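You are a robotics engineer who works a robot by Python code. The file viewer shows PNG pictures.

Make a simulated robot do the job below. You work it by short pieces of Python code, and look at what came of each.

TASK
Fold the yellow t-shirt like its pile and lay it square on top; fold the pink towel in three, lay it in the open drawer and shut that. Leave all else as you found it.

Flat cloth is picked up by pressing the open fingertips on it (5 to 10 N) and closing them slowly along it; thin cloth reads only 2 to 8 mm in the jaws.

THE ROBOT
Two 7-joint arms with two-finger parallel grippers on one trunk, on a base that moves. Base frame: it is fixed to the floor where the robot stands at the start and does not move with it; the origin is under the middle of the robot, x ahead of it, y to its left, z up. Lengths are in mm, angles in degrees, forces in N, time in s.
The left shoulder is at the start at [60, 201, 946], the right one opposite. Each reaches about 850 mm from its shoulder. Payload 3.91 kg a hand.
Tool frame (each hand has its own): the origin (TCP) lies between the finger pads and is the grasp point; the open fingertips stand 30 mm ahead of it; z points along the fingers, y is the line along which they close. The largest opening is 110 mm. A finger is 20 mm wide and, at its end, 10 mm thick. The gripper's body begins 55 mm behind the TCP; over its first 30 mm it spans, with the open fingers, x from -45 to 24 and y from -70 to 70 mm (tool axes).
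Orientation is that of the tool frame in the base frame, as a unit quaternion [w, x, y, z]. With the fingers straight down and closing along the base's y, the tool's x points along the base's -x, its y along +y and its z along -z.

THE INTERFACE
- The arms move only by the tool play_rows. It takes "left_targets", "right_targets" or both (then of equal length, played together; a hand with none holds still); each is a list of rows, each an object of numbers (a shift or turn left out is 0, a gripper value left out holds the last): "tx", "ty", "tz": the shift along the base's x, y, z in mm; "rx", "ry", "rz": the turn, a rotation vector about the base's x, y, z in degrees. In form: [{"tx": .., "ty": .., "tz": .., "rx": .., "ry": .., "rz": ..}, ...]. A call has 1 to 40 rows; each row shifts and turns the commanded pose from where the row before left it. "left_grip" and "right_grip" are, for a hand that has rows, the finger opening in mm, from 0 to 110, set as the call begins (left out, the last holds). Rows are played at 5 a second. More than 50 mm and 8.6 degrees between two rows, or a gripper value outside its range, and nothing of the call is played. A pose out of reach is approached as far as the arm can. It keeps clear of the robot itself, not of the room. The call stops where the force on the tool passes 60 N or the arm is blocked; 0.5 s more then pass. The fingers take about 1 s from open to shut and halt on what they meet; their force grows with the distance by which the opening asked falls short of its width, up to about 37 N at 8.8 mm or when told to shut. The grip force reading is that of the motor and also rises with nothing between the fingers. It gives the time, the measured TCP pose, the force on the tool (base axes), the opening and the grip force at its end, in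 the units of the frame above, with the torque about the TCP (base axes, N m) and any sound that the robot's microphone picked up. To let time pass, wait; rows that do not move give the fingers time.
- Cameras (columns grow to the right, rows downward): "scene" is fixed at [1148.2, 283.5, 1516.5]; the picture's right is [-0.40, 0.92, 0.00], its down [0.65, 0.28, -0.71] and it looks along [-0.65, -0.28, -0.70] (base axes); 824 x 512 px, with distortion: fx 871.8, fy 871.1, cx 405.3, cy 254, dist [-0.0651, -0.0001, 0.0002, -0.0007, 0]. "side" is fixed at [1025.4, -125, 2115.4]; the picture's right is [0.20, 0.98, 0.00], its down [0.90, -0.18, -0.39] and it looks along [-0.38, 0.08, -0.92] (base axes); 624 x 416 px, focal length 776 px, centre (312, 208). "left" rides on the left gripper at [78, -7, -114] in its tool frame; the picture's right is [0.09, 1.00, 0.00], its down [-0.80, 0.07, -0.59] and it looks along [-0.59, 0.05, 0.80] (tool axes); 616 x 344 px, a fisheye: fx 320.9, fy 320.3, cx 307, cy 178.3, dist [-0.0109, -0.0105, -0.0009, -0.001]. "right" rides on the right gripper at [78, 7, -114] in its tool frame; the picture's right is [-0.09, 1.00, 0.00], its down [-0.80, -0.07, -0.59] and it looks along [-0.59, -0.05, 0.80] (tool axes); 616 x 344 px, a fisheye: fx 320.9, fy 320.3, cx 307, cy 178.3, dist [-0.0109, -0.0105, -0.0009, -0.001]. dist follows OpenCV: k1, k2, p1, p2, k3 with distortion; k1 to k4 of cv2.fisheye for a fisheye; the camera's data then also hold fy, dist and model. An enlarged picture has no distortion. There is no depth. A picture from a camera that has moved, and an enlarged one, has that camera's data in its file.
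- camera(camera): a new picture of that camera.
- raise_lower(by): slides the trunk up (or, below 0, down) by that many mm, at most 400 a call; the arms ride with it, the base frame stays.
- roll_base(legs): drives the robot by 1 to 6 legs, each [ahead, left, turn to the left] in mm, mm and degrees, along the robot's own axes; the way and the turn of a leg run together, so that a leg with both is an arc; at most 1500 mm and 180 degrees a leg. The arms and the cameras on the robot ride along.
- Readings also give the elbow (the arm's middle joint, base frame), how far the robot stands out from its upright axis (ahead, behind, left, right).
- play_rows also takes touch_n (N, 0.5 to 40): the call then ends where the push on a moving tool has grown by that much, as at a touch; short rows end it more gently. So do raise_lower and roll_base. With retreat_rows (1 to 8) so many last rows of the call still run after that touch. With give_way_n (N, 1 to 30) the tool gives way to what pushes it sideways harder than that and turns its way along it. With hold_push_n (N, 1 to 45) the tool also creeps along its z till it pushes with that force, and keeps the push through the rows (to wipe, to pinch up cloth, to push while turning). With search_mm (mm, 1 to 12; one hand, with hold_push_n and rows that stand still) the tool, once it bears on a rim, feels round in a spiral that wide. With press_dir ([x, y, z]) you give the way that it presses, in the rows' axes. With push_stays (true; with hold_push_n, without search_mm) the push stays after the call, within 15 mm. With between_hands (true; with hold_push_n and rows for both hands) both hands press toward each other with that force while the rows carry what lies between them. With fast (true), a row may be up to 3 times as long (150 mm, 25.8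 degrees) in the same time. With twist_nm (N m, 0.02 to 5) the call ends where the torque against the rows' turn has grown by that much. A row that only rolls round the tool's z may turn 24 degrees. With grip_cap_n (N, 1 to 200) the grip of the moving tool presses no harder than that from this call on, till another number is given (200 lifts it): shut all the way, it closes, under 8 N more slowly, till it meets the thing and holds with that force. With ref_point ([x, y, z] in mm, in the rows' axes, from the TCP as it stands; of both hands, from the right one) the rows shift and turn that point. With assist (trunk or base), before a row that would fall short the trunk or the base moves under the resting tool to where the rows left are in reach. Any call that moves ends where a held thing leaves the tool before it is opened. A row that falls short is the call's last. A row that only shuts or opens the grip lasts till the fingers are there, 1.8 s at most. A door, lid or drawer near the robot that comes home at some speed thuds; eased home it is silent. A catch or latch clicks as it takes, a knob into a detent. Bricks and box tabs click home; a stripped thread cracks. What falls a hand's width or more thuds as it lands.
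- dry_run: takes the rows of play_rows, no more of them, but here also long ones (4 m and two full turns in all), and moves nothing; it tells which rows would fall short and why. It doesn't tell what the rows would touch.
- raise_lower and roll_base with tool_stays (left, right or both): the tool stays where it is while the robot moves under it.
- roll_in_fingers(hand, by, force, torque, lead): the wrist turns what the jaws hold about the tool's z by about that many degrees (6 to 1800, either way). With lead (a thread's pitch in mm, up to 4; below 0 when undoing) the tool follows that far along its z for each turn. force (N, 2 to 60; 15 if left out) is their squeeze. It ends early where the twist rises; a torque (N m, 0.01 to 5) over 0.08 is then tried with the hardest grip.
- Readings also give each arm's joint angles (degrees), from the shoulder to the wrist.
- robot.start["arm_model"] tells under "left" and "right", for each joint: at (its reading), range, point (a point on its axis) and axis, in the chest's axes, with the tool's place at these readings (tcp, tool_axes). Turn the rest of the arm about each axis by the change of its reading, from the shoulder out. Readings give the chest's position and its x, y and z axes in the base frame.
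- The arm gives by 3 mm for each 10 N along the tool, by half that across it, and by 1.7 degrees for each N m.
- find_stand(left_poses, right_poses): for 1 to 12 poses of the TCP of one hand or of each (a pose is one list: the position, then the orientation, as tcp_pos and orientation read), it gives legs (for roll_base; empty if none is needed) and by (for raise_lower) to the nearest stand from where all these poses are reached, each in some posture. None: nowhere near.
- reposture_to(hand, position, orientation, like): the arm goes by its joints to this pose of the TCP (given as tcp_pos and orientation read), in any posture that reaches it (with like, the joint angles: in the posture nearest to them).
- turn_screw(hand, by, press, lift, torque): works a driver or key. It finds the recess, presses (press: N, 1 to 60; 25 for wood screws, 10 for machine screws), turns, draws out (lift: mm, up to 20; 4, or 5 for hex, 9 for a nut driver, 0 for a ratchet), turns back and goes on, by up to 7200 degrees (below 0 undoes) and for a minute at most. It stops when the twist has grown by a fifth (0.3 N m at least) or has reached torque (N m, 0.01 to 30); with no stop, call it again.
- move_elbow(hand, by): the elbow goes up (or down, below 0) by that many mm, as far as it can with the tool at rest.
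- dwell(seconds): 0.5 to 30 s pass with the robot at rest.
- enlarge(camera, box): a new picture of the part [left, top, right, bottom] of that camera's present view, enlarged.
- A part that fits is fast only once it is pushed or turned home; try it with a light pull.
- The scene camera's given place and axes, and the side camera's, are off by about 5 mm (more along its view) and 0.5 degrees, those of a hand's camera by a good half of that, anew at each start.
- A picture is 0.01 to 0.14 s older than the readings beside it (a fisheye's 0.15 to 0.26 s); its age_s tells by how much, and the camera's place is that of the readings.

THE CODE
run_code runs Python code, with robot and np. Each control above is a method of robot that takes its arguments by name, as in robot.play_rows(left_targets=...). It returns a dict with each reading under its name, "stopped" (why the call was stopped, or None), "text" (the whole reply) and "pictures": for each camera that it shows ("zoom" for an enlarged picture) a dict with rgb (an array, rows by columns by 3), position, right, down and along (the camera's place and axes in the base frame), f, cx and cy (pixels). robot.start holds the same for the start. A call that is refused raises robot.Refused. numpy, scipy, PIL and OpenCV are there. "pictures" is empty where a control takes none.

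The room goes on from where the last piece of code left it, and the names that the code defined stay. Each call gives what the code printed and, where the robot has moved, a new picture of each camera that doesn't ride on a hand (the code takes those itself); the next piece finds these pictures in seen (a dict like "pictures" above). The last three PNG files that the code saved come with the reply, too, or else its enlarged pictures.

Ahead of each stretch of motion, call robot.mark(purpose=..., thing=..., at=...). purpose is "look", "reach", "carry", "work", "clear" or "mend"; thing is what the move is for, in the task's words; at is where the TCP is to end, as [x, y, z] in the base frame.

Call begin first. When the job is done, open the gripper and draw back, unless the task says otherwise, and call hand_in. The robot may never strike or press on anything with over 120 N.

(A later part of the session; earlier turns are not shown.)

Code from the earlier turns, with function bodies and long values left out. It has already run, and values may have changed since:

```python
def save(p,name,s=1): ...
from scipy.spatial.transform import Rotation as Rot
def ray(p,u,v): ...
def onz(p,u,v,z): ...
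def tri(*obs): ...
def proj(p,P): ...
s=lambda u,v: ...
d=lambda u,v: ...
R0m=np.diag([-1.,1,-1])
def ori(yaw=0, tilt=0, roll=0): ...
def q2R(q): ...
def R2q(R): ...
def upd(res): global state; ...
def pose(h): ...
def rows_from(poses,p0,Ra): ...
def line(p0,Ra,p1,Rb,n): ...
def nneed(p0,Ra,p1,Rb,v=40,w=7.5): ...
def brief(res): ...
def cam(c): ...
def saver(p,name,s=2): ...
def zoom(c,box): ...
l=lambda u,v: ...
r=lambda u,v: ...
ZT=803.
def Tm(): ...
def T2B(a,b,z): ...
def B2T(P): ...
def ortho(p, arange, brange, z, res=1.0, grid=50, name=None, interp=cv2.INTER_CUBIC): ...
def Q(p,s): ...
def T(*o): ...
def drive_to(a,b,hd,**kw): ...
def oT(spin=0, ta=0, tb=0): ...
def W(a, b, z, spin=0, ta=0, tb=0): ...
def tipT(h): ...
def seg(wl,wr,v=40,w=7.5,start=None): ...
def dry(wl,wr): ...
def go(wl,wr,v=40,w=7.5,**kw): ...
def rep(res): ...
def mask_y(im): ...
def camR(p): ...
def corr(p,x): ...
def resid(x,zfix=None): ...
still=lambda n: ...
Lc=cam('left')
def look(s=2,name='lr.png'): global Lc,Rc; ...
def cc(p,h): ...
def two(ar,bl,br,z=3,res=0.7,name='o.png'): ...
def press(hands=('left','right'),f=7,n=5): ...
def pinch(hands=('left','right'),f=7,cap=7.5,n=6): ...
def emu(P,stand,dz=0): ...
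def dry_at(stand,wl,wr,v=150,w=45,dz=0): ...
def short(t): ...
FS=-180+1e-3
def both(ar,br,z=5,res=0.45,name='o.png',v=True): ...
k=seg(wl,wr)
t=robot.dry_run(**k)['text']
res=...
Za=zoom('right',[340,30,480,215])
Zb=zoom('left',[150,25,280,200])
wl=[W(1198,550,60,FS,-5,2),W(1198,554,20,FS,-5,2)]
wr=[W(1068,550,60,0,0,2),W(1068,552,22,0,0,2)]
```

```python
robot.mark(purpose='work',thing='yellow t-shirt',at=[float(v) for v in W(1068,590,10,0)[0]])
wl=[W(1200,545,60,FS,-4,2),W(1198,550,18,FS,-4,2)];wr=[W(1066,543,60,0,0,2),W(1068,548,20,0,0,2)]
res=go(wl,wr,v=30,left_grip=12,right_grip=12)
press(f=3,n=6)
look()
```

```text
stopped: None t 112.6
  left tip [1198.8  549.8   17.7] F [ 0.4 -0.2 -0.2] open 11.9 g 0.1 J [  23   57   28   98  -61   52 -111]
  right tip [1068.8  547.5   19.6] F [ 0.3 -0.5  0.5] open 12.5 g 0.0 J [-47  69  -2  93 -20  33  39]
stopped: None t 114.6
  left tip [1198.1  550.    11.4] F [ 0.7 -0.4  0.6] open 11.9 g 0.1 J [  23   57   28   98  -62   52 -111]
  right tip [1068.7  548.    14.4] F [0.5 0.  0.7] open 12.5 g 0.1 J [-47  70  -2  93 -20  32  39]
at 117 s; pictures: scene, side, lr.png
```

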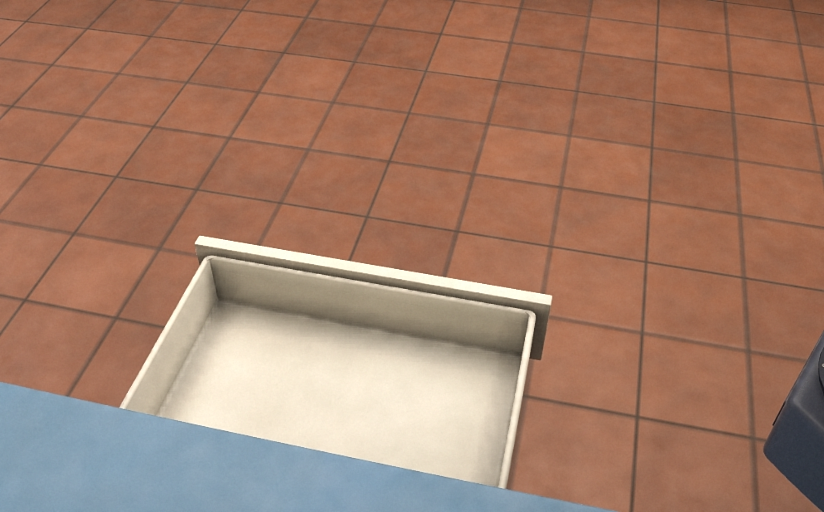

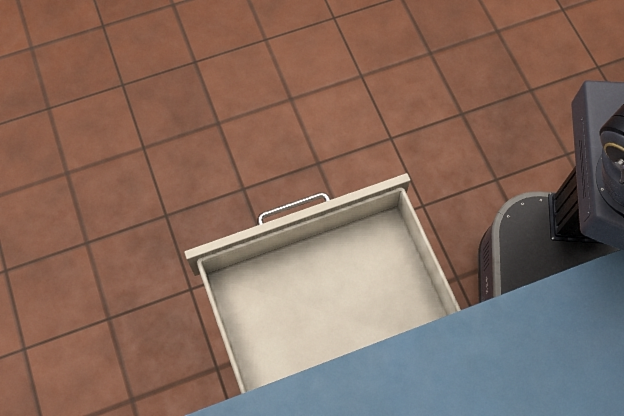

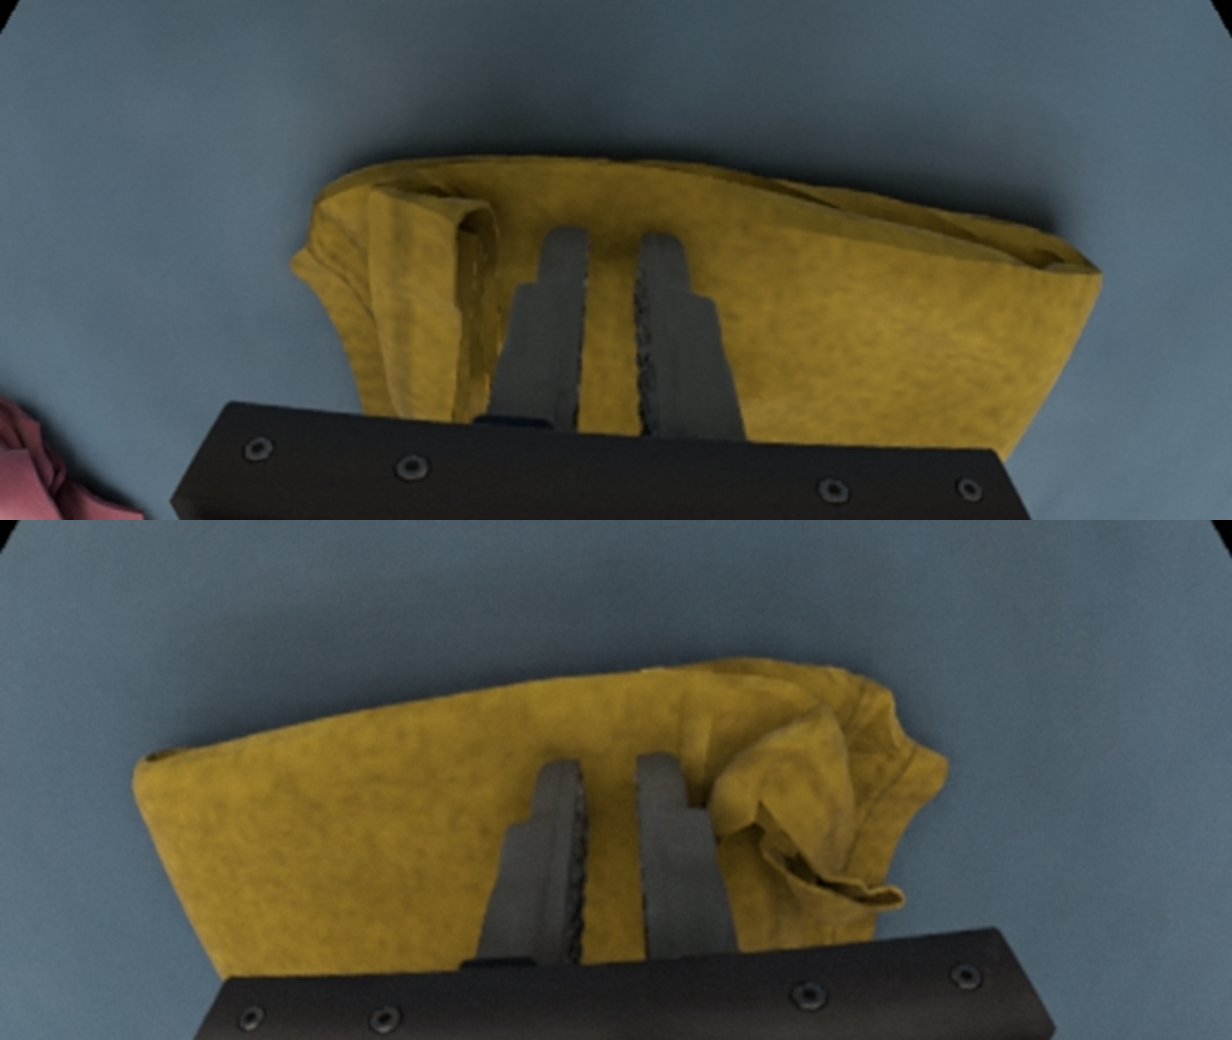

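```python
press(f=4,n=5)
def shiftT(da=0,db=0,dz=0):
    v=Tm().apply([da,db,dz]); return dict(tx=float(v[0]),ty=float(v[1]),tz=float(v[2]))
for op in (28,44,60,76,92):
    rw=[shiftT(0,8,0.3)]
    res=upd(robot.play_rows(left_targets=rw,right_targets=rw,left_grip=op,right_grip=op));rep(res)
    if op==60: look(name='lr0.png')
look()
```

```text
stopped: None t 122.0
  left tip [1197.7  549.9    9. ] F [ 0.8 -0.4  2.1] open 11.9 g 0.0 J [  23   58   28   98  -62   51 -111]
  right tip [1068.6  547.7   11.3] F [-0.1  0.   1.5] open 12.5 g 0.1 J [-47  70  -2  93 -20  32  39]
stopped: None t 123.3
  left tip [1197.4  559.     8.4] F [0.4 0.1 2.6] open 27.7 g 0.0 J [  24   57   27   99  -62   51 -111]
  right tip [1068.3  555.7   10.9] F [0.2 0.8 1.8] open 28.1 g 0.1 J [-47  71  -2  92 -19  33  40]
stopped: None t 124.7
  left tip [1197.4  566.7    8.8] F [0.5 0.2 2.2] open 43.6 g 0.0 J [  25   56   27  100  -63   50 -111]
  right tip [1068.6  563.7   11.4] F [0.5 0.  1.7] open 43.9 g 0.0 J [-48  72  -2  91 -19  33  40]
stopped: None t 125.6
  left tip [1197.8  574.9    9.2] F [0.4 0.2 2.1] open 60.1 g 0.0 J [  26   56   27  100  -63   50 -112]
  right tip [1068.2  572.2   12. ] F [ 0.4 -0.1  1.5] open 59.7 g 0.0 J [-49  72  -1  90 -18  34  41]
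stopped: None t 126.8
  left tip [1197.7  582.5    9.8] F [ 0.3 -0.1  1.4] open 76.2 g 0.1 J [  27   55   27  101  -63   49 -113]
  right tip [1068.1  579.8   11.6] F [0.1 0.4 1.6] open 75.6 g 0.0 J [-50  72  -1  89 -18  34  42]
stopped: None t 127.6
  left tip [1197.5  590.4   10. ] F [0.2 0.2 1.2] open 92.1 g 0.1 J [  28   54   27  102  -63   49 -114]
  right tip [1068.5  587.9   12.1] F [0.1 0.3 1.3] open 91.7 g 0.0 J [-51  73  -1  88 -18  35  42]
at 130 s; pictures: scene, side, lr0.png, lr.png
```

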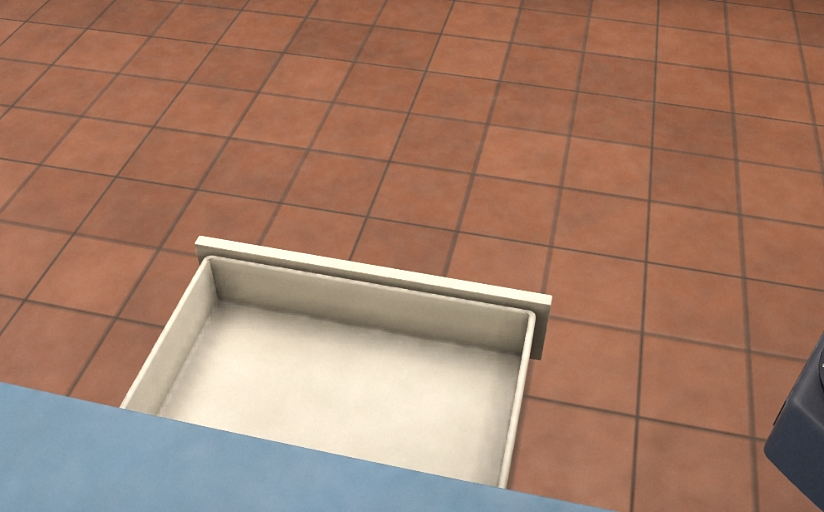

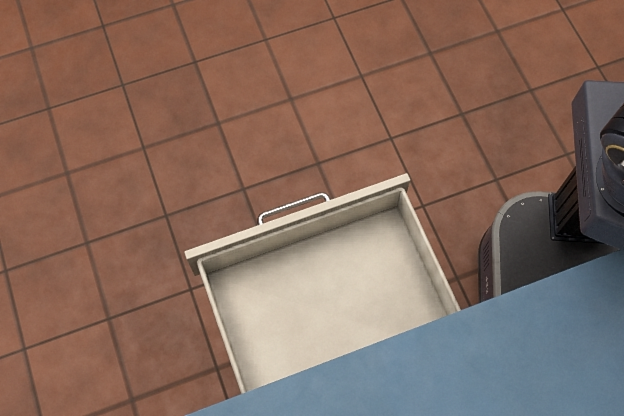

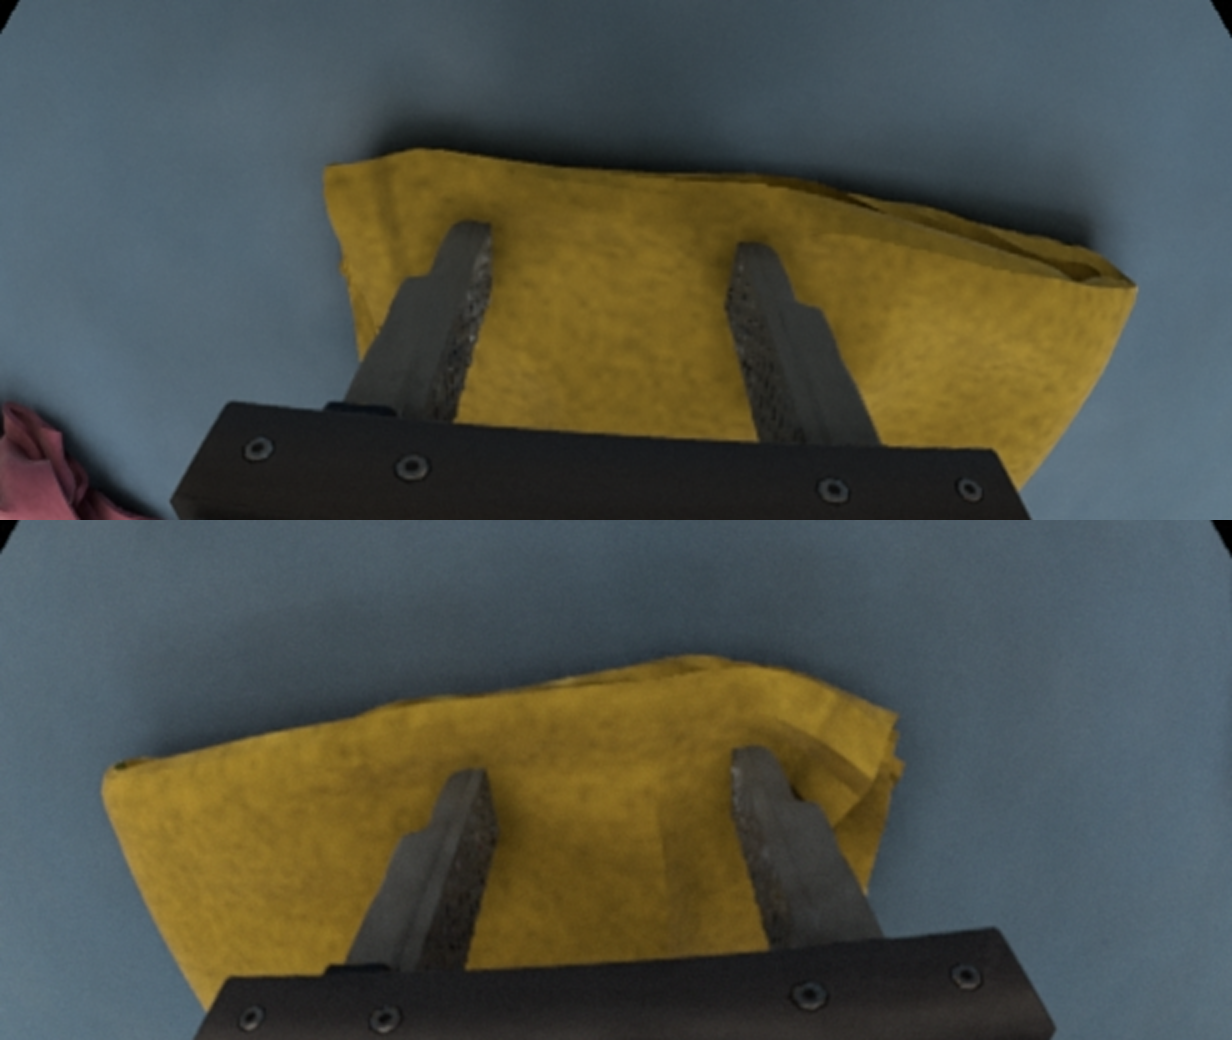

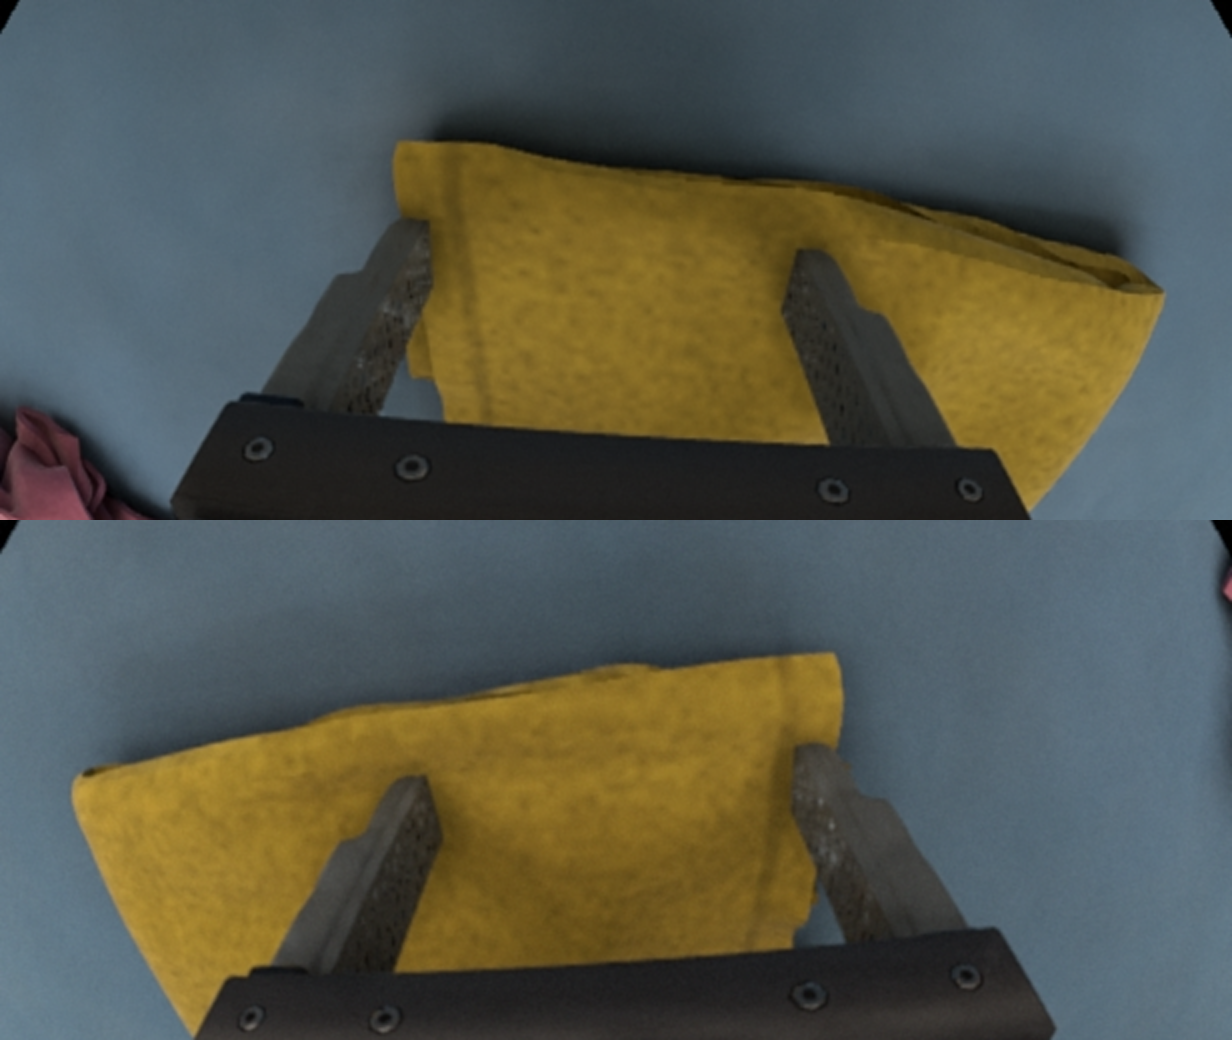

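```python
robot.mark(purpose='reach',thing='yellow t-shirt',at=[float(v) for v in W(1130,420,3,0,0,10)[0]])
wl=[W(1200,592,45,FS,-4,2),W(1240,620,130,-165,-4,0),W(1240,690,220,-130,0,0)];wr=[W(1068,589,45,0,0,2),W(1078,530,105,0,0,5),W(1110,425,115,0,0,10)]
k=seg(wl,wr,v=35); t=robot.dry_run(**k)['text']; print(short(t))
res=go(wl[:1],wr[:1],v=20)
res=go(wl[1:],wr[1:],v=40,left_grip=60,right_grip=34)
look(); both((1000,1260),(330,720),12)
```

```text
every row is in reach
stopped: None t 132.2
  left tip [1200.6  592.4   44.7] F [ 0.5 -0.5  0.2] open 92.1 g 0.1 J [  28   50   29  102  -59   52 -117]
  right tip [1067.8  589.    44.6] F [ 0.2 -0.2 -0.5] open 91.7 g 0.0 J [-51  68   0  90 -17  38  42]
stopped: None t 134.2
  left tip [1239.7  689.6  219.6] F [ 0.4 -0.5  0.3] open 60.1 g 0.1 J [ 36  22  30  98 -35  65 -98]
  right tip [1110.1  425.1  114.7] F [ 0.2 -0.1 -0.1] open 33.7 g 0.0 J [-25  52   5  94 -16  44  16]
at 134 s; pictures: scene, side, lr.png, o.png
```

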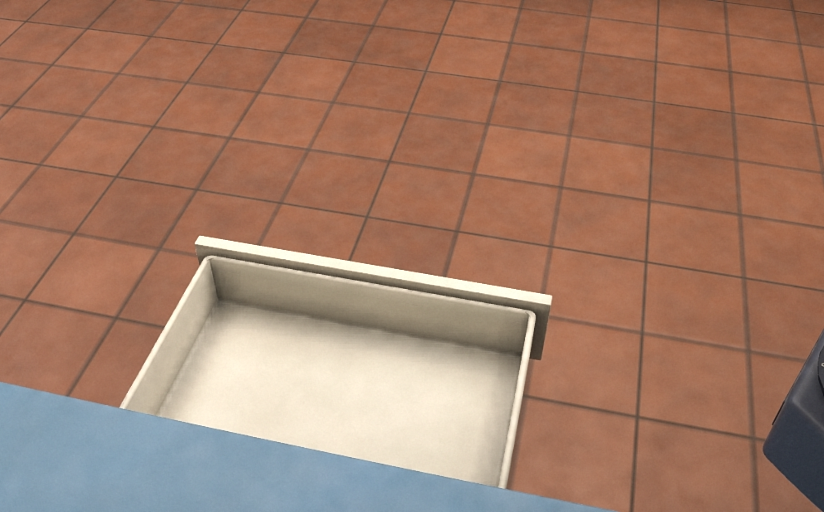

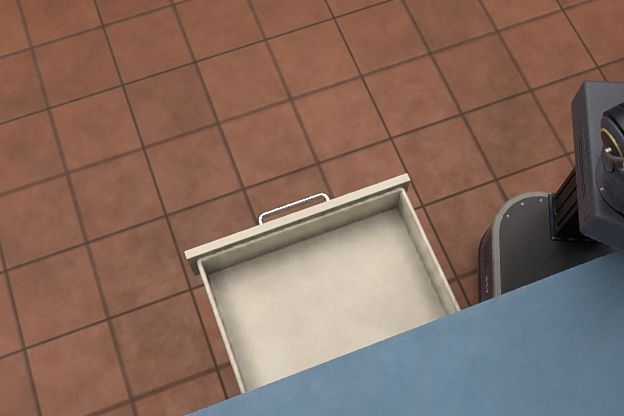

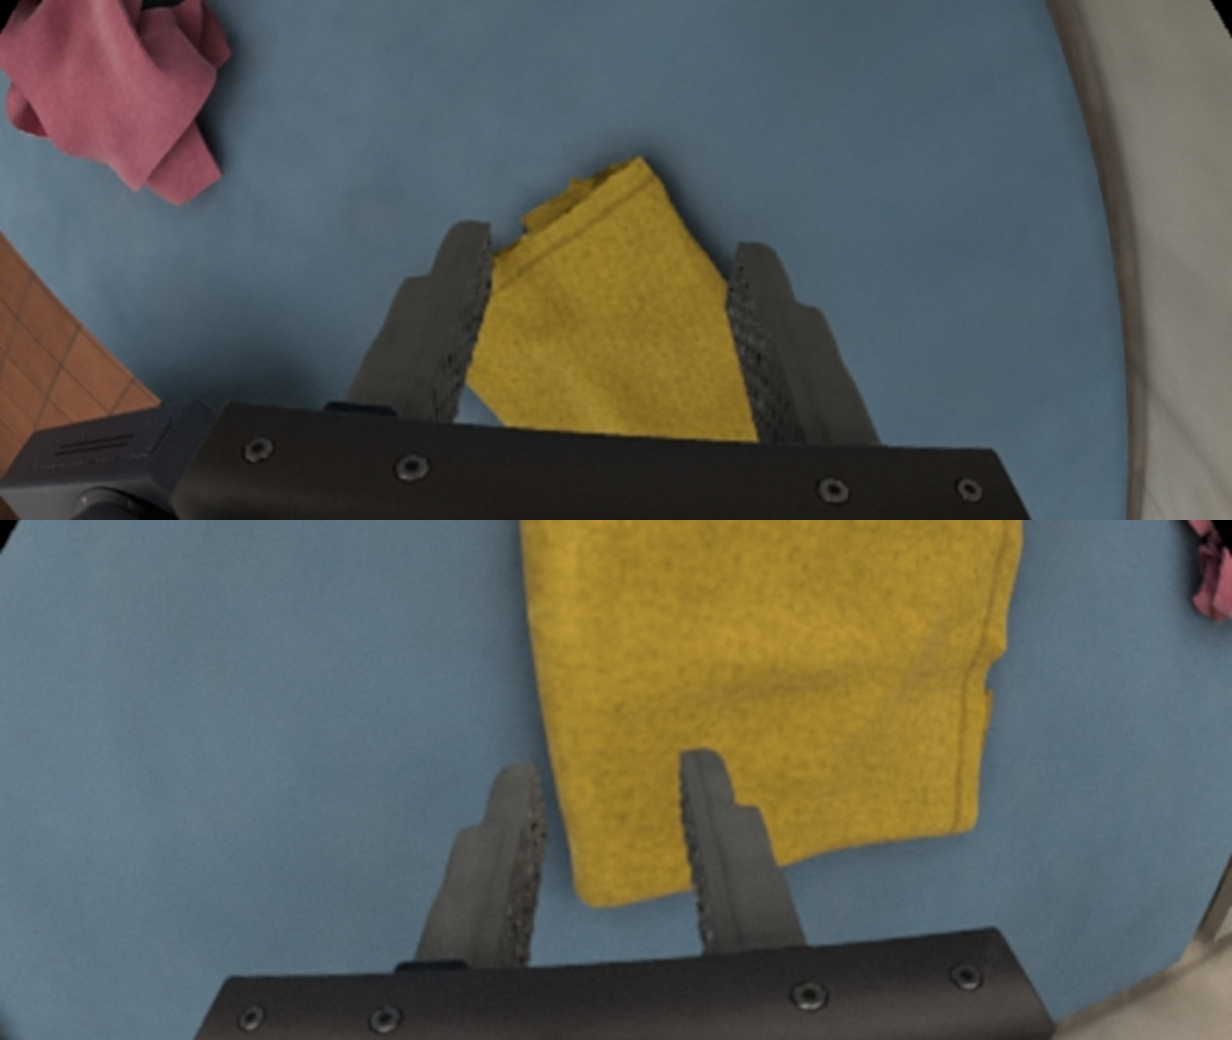

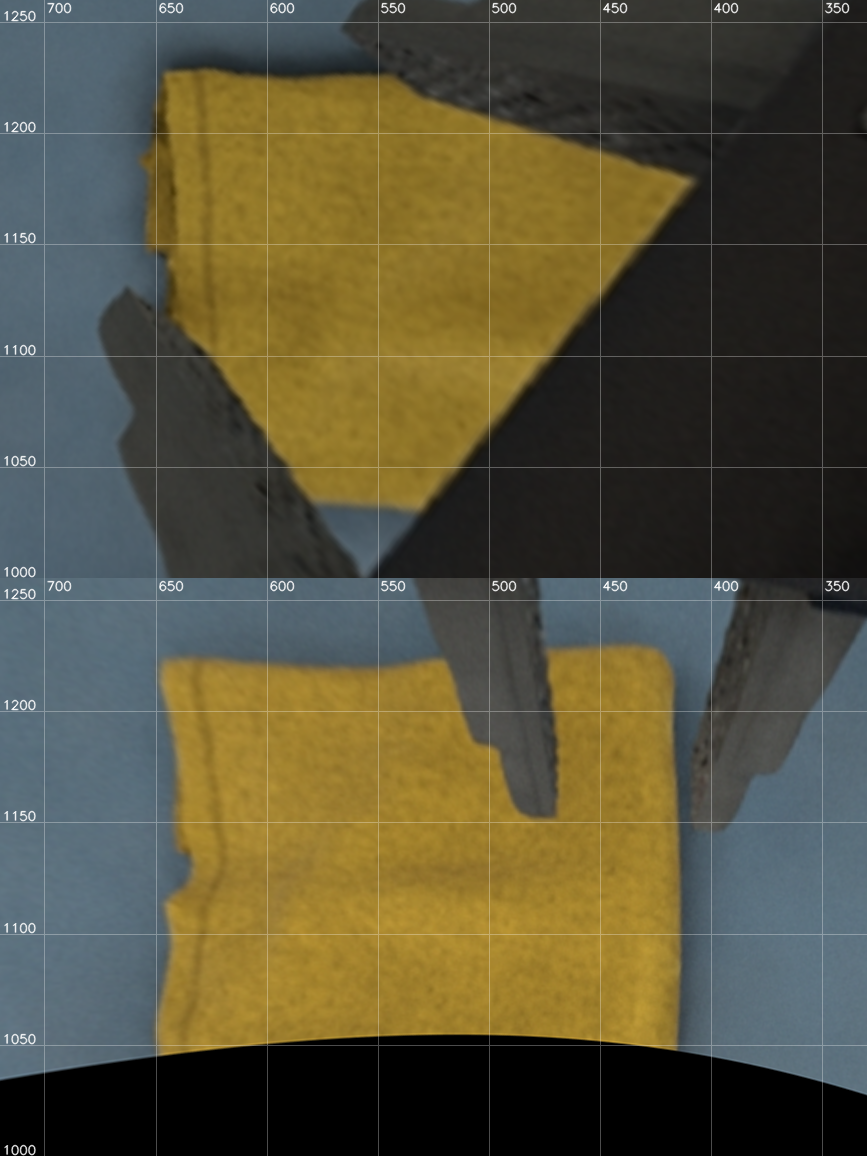

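```python
res=go(None,[W(1130,427,45,0,0,8),W(1131,428,14,0,0,7)],v=30,right_grip=38)
press(hands=('right',),f=7,n=9)
Rc=cam('right');saver(zoom('right',[230,50,390,210]),'z1.png',1.5)
```

```text
stopped: None t 135.7
  left tip [1239.7  689.7  219.2] F [ 0.2 -0.3  0.1] open 60.1 g 0.1 J [ 36  22  30  98 -35  65 -98]
  right tip [1131.1  427.9   13.7] F [-0.  -0.1 -0.2] open 38.0 g 0.0 J [-26  67   0  87 -19  36  18]
stopped: None t 137.8
  left tip [1239.7  689.6  219.2] F [ 0.3 -0.4  0.2] open 60.1 g 0.0 J [ 36  22  30  98 -35  65 -98]
  right tip [1131.2  429.4    2.3] F [ 0.5 -1.3  5.8] open 37.6 g 0.1 J [-26  69   0  86 -19  35  18]
at 138 s; pictures: scene, side, z1.png
```

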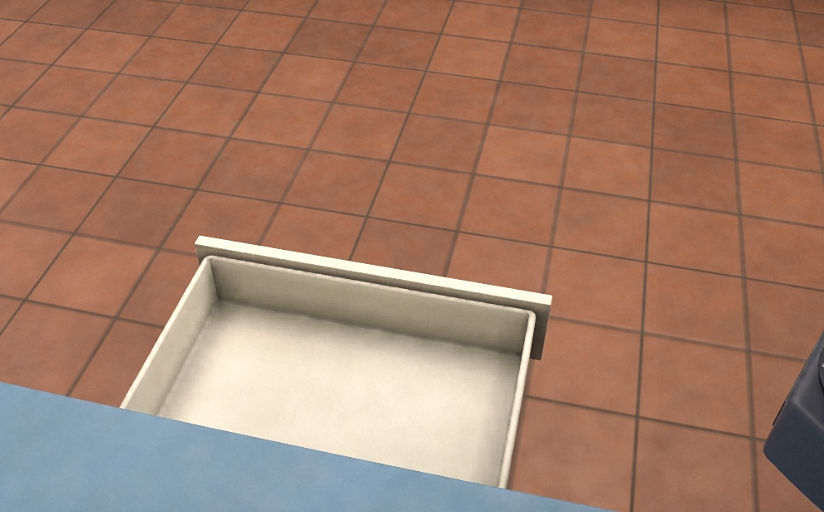

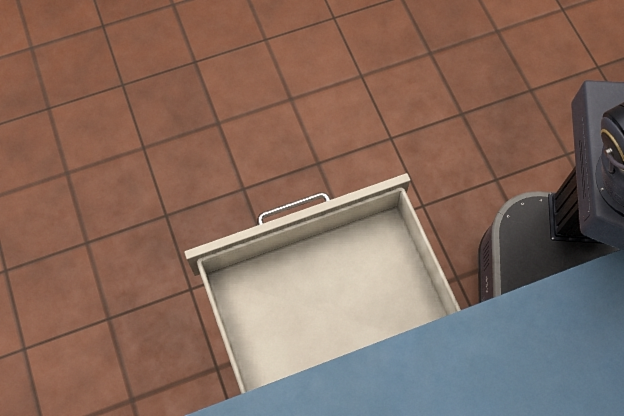

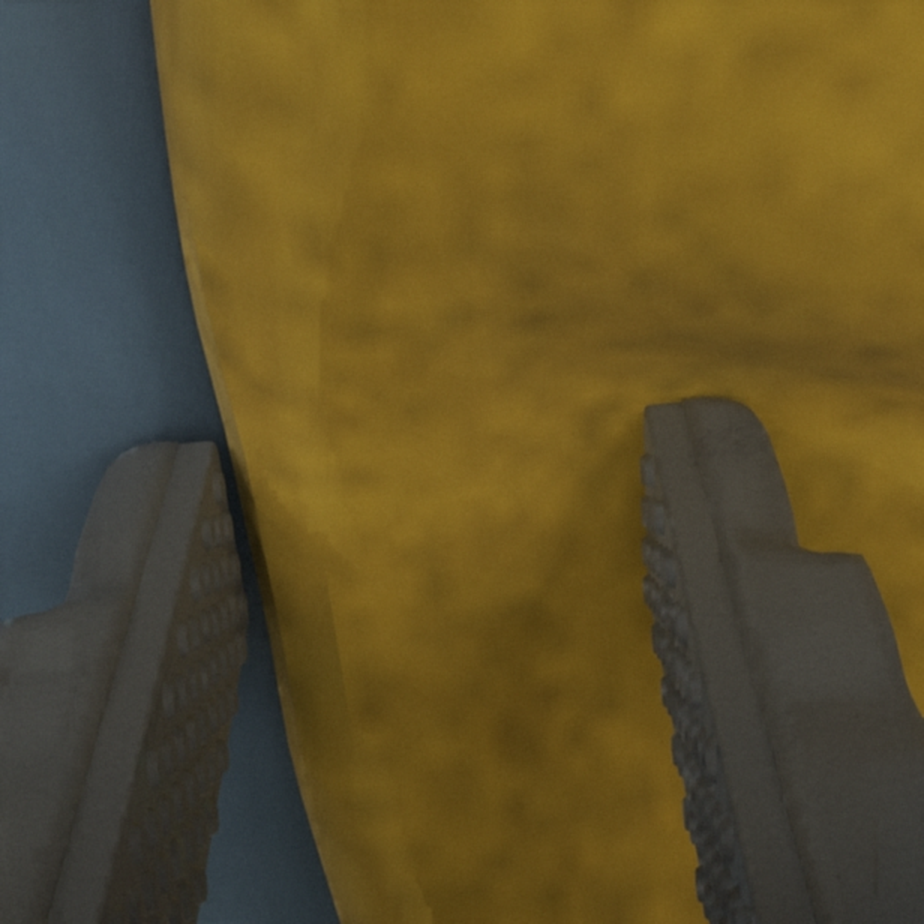

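```python
pinch(hands=('right',),f=7)
saver(zoom('right',[230,50,390,210]),'z1.png',1.5);look()
```

```text
stopped: None t 142.1
  left tip [1239.7  689.6  219.3] F [ 0.4 -0.6  0.1] open 60.1 g 0.0 J [ 36  22  30  98 -35  65 -98]
  right tip [1131.7  430.     3.1] F [ 0.1 -0.3  6.6] open 11.6 g 5.6 J [-26  69   0  86 -19  35  18]
at 142 s; pictures: scene, side, z1.png, lr.png
```

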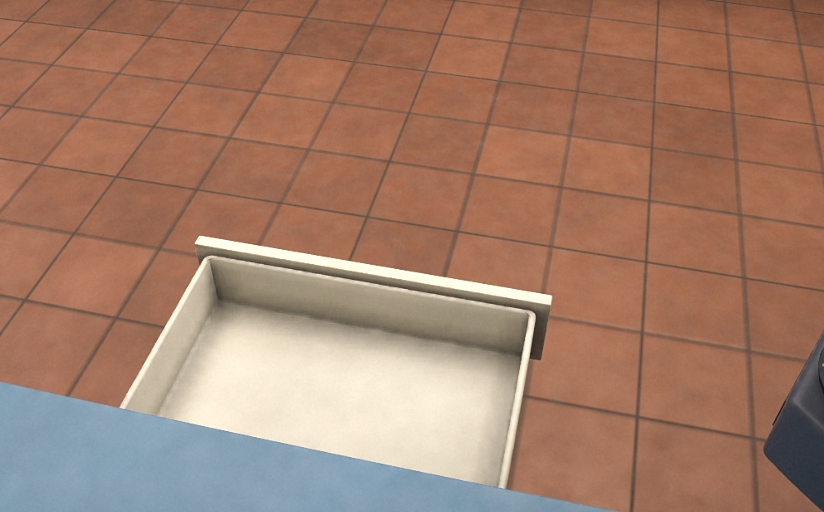

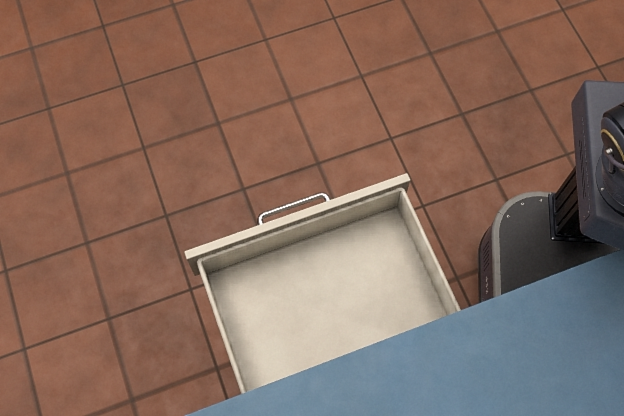

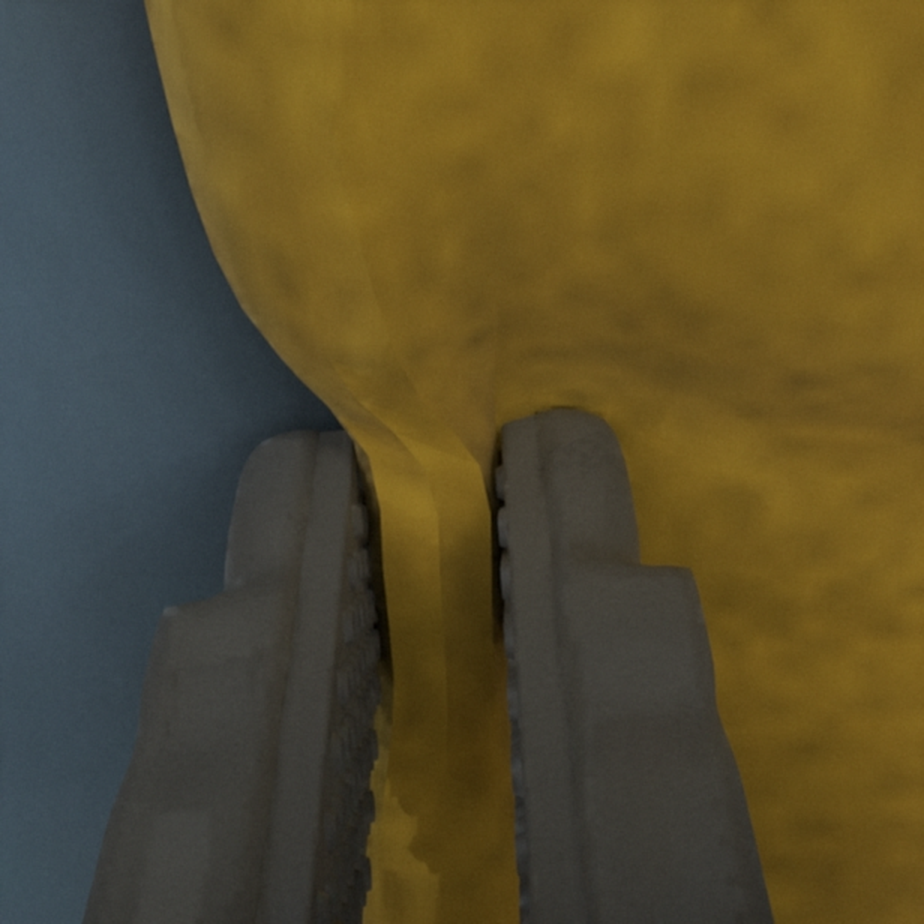

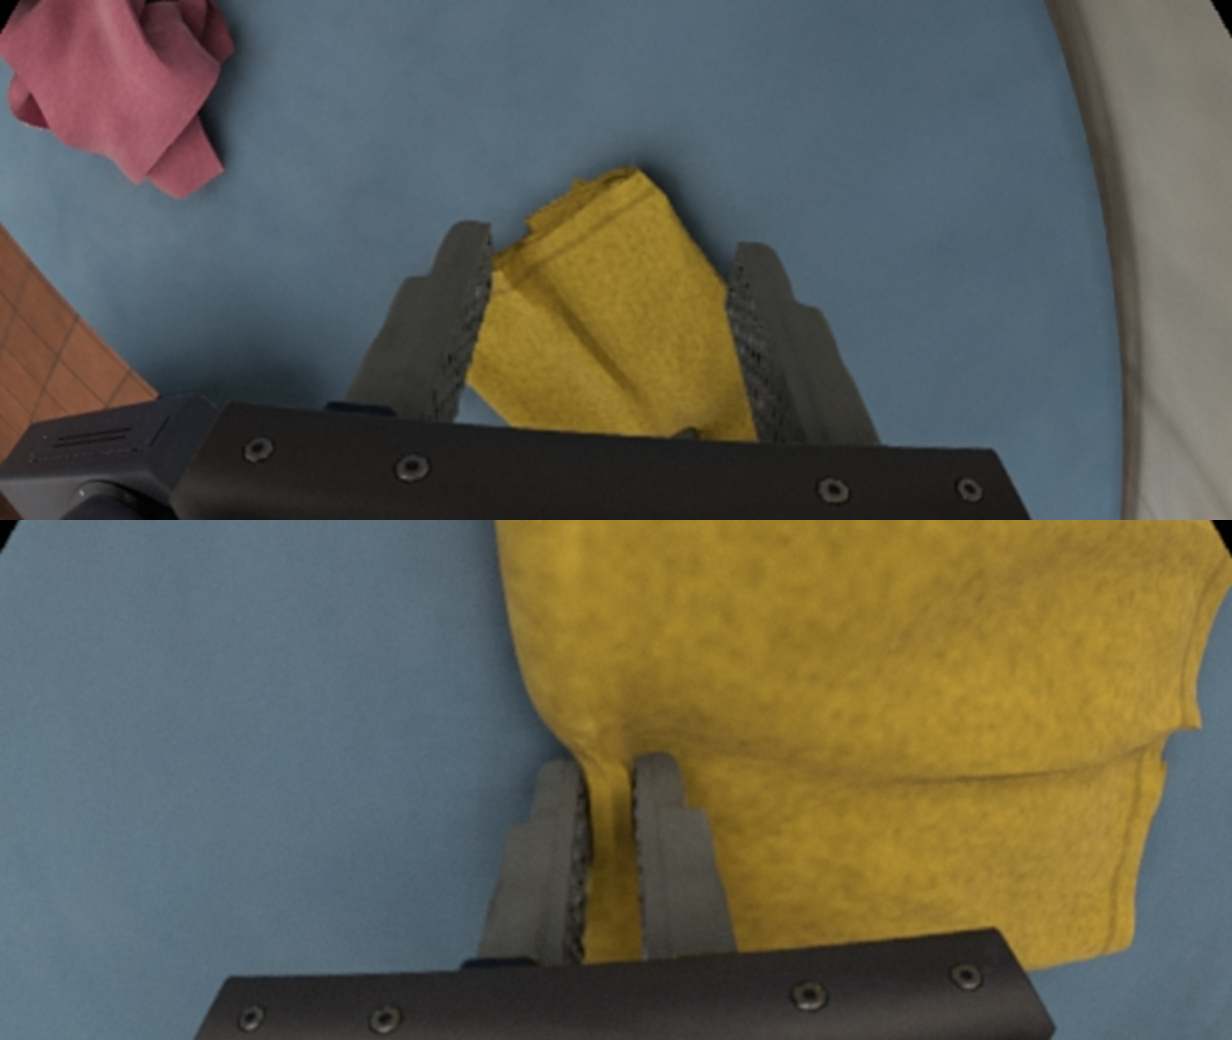

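```python
res=upd(robot.play_rows(right_targets=still(4),right_grip=0,grip_cap_n=20));rep(res)
robot.mark(purpose='carry',thing='yellow t-shirt',at=[float(v) for v in W(1295,-72,50,-21,0,-45)[0]])
res=go(None,[W(1131,436,25,0,0,7),W(1131,455,70,0,0,6),W(1131,485,130,0,0,4)],v=22)
look(name='lr0.png')
```

```text
stopped: None t 143.3
  left tip [1239.6  689.6  219.3] F [ 0.2 -0.3  0.1] open 60.1 g 0.1 J [ 36  22  30  98 -35  65 -98]
  right tip [1131.3  429.5    2.9] F [ 0.1 -0.3  6.6] open 6.6 g 17.6 J [-26  69   0  86 -19  35  18]
stopped: None t 146.1
  left tip [1239.7  689.6  219.3] F [ 0.4 -0.4  0. ] open 60.1 g 0.2 J [ 36  22  30  98 -35  65 -98]
  right tip [1131.2  485.1  127.4] F [ 0.4  0.1 -0.3] open 6.3 g 17.6 J [-38  57   1  85 -16  51  26]
at 147 s; pictures: scene, side, lr0.png
```

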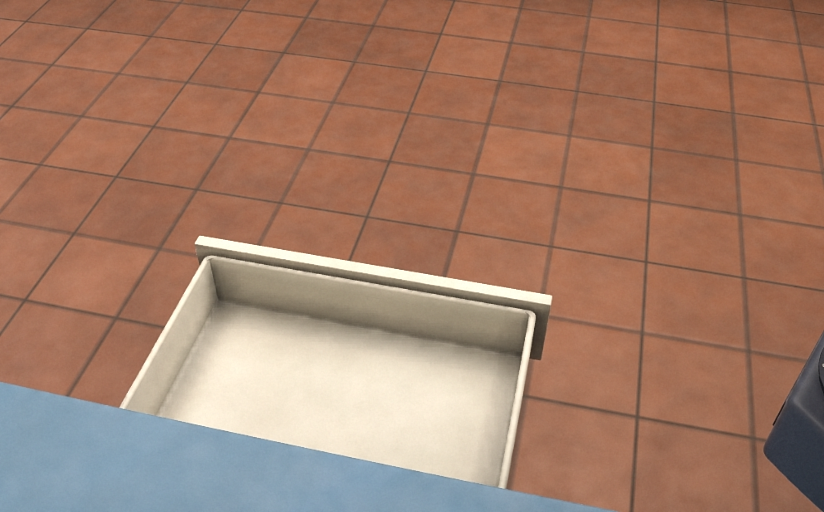

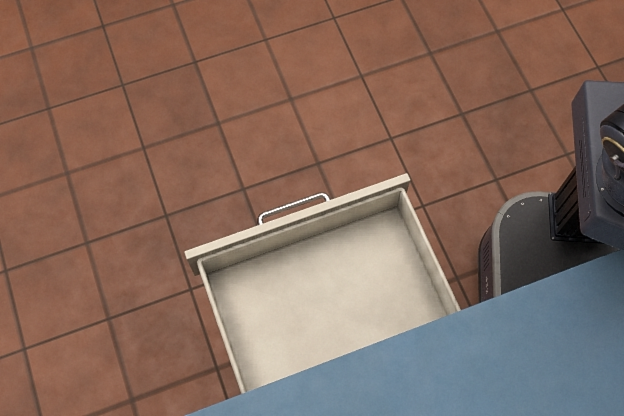

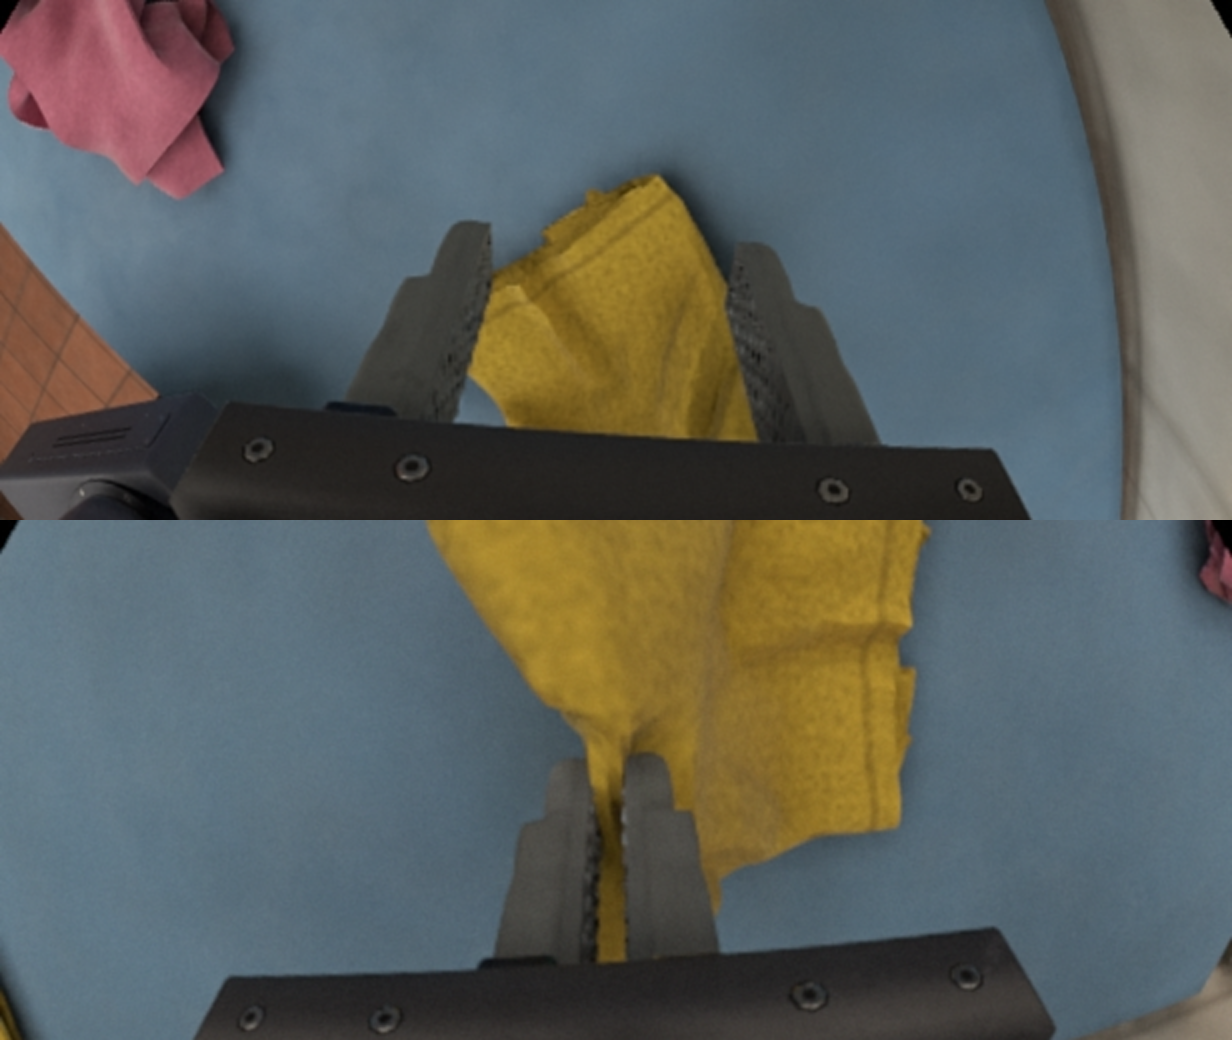

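```python
def W2(a,b,z,yaw=0,ta=0,tb=0):
    R=Tm()*Rot.from_euler('z',yaw,degrees=True)*Rot.from_euler('y',-ta,degrees=True)*Rot.from_euler('x',tb,degrees=True)*Rot.from_matrix(R0m)
    return (T2B(a,b,ZT+z)-R.apply([0,0,30]),R)
wl=[W2(1235,720,215,-120,12),W2(1230,750,210,-112,25)];wr=[W(1131,500,200,0,0,2),W(1131,490,295,0,0,0)]
dry(wl,wr)
res=go(wl,wr,v=25)
look()
```

```text
every row is in reach
stopped: None t 148.4
  left tip [1230.4  749.5  209.7] F [ 0.1 -1.  -0.1] open 60.1 g 0.1 J [  57   25   31   90   -8   70 -113]
  right tip [1130.8  490.4  294.4] F [ 0.   0.1 -0.8] open 6.3 g 17.6 J [-44  46   1  72 -15  77  26]
at 150 s; pictures: scene, side, lr.png
```

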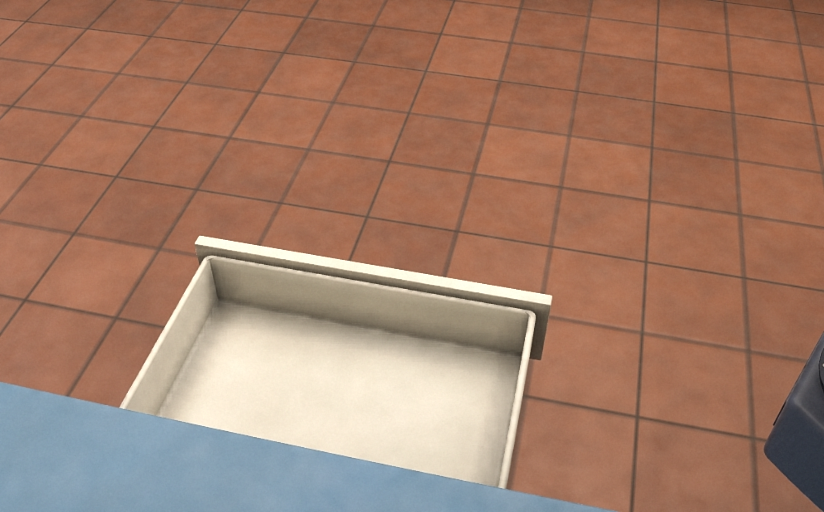

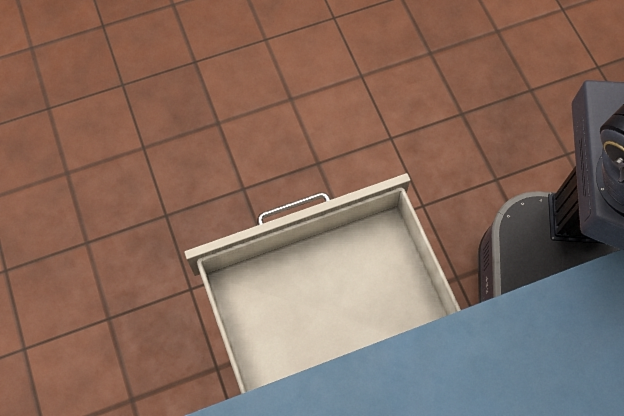

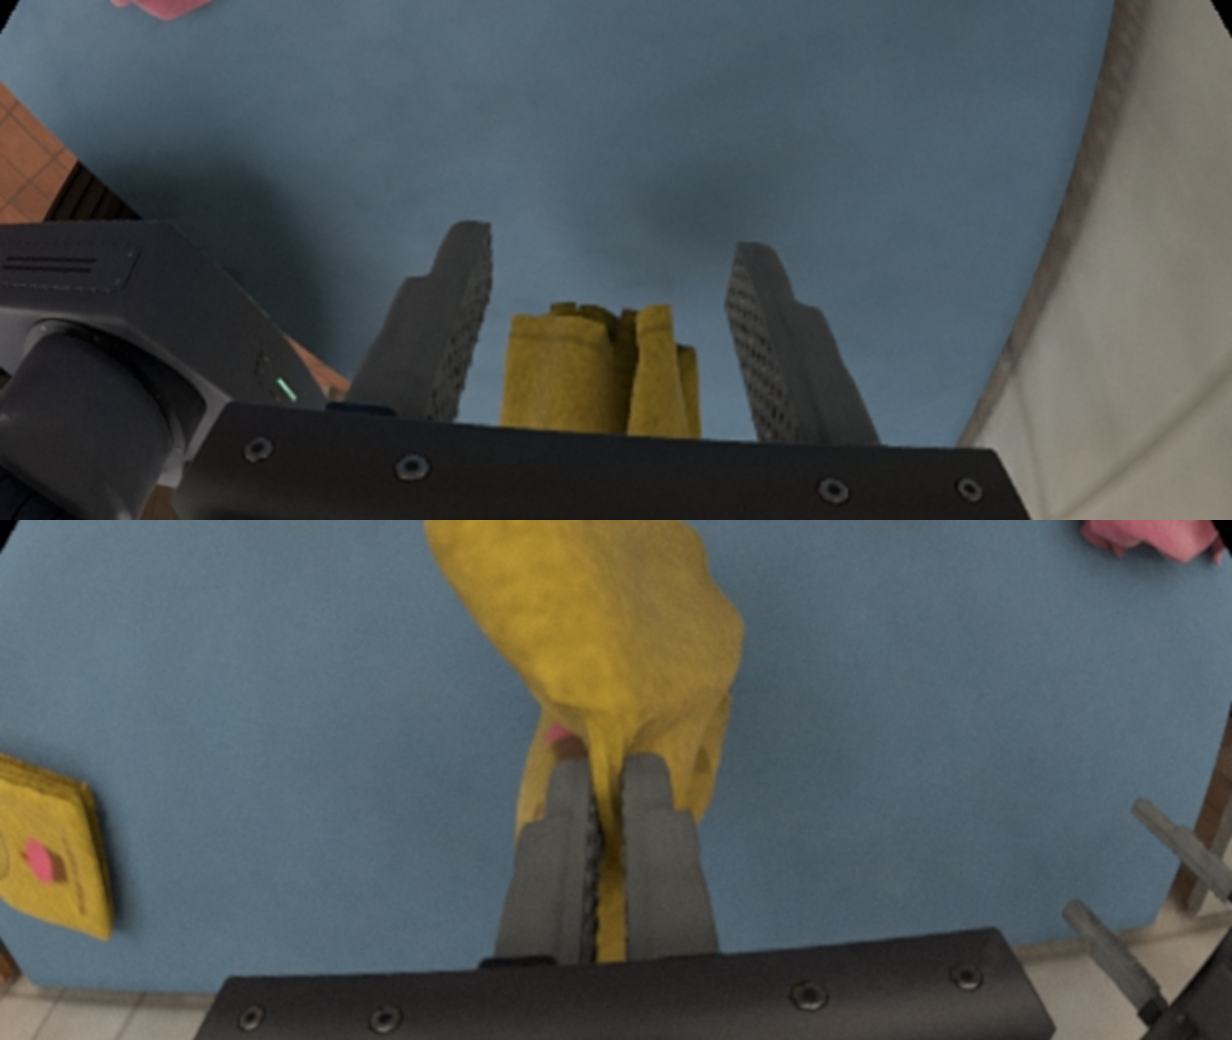

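```python
saver(zoom('left',[240,130,370,240]),'z1.png',1.5);saver(zoom('right',[190,0,410,220]),'z2.png',1.8)
print([B2T(onz(cc(Lc,'left'),u/2,v/2,ZT+60)) for u,v in ((512,318),(553,304),(605,315),(640,310),(670,306),(695,348))])
```

```text
[array([1073.1,  515.8,  863. ]), array([1110. ,  525.7,  863. ]), array([1141.2,  502.7,  863. ]), array([1167.4,  503.1,  863. ]), array([1189.2,  503.1,  863. ]), array([1194.4,  439.9,  863. ])]
at 150 s; pictures: z1.png, z2.png
```

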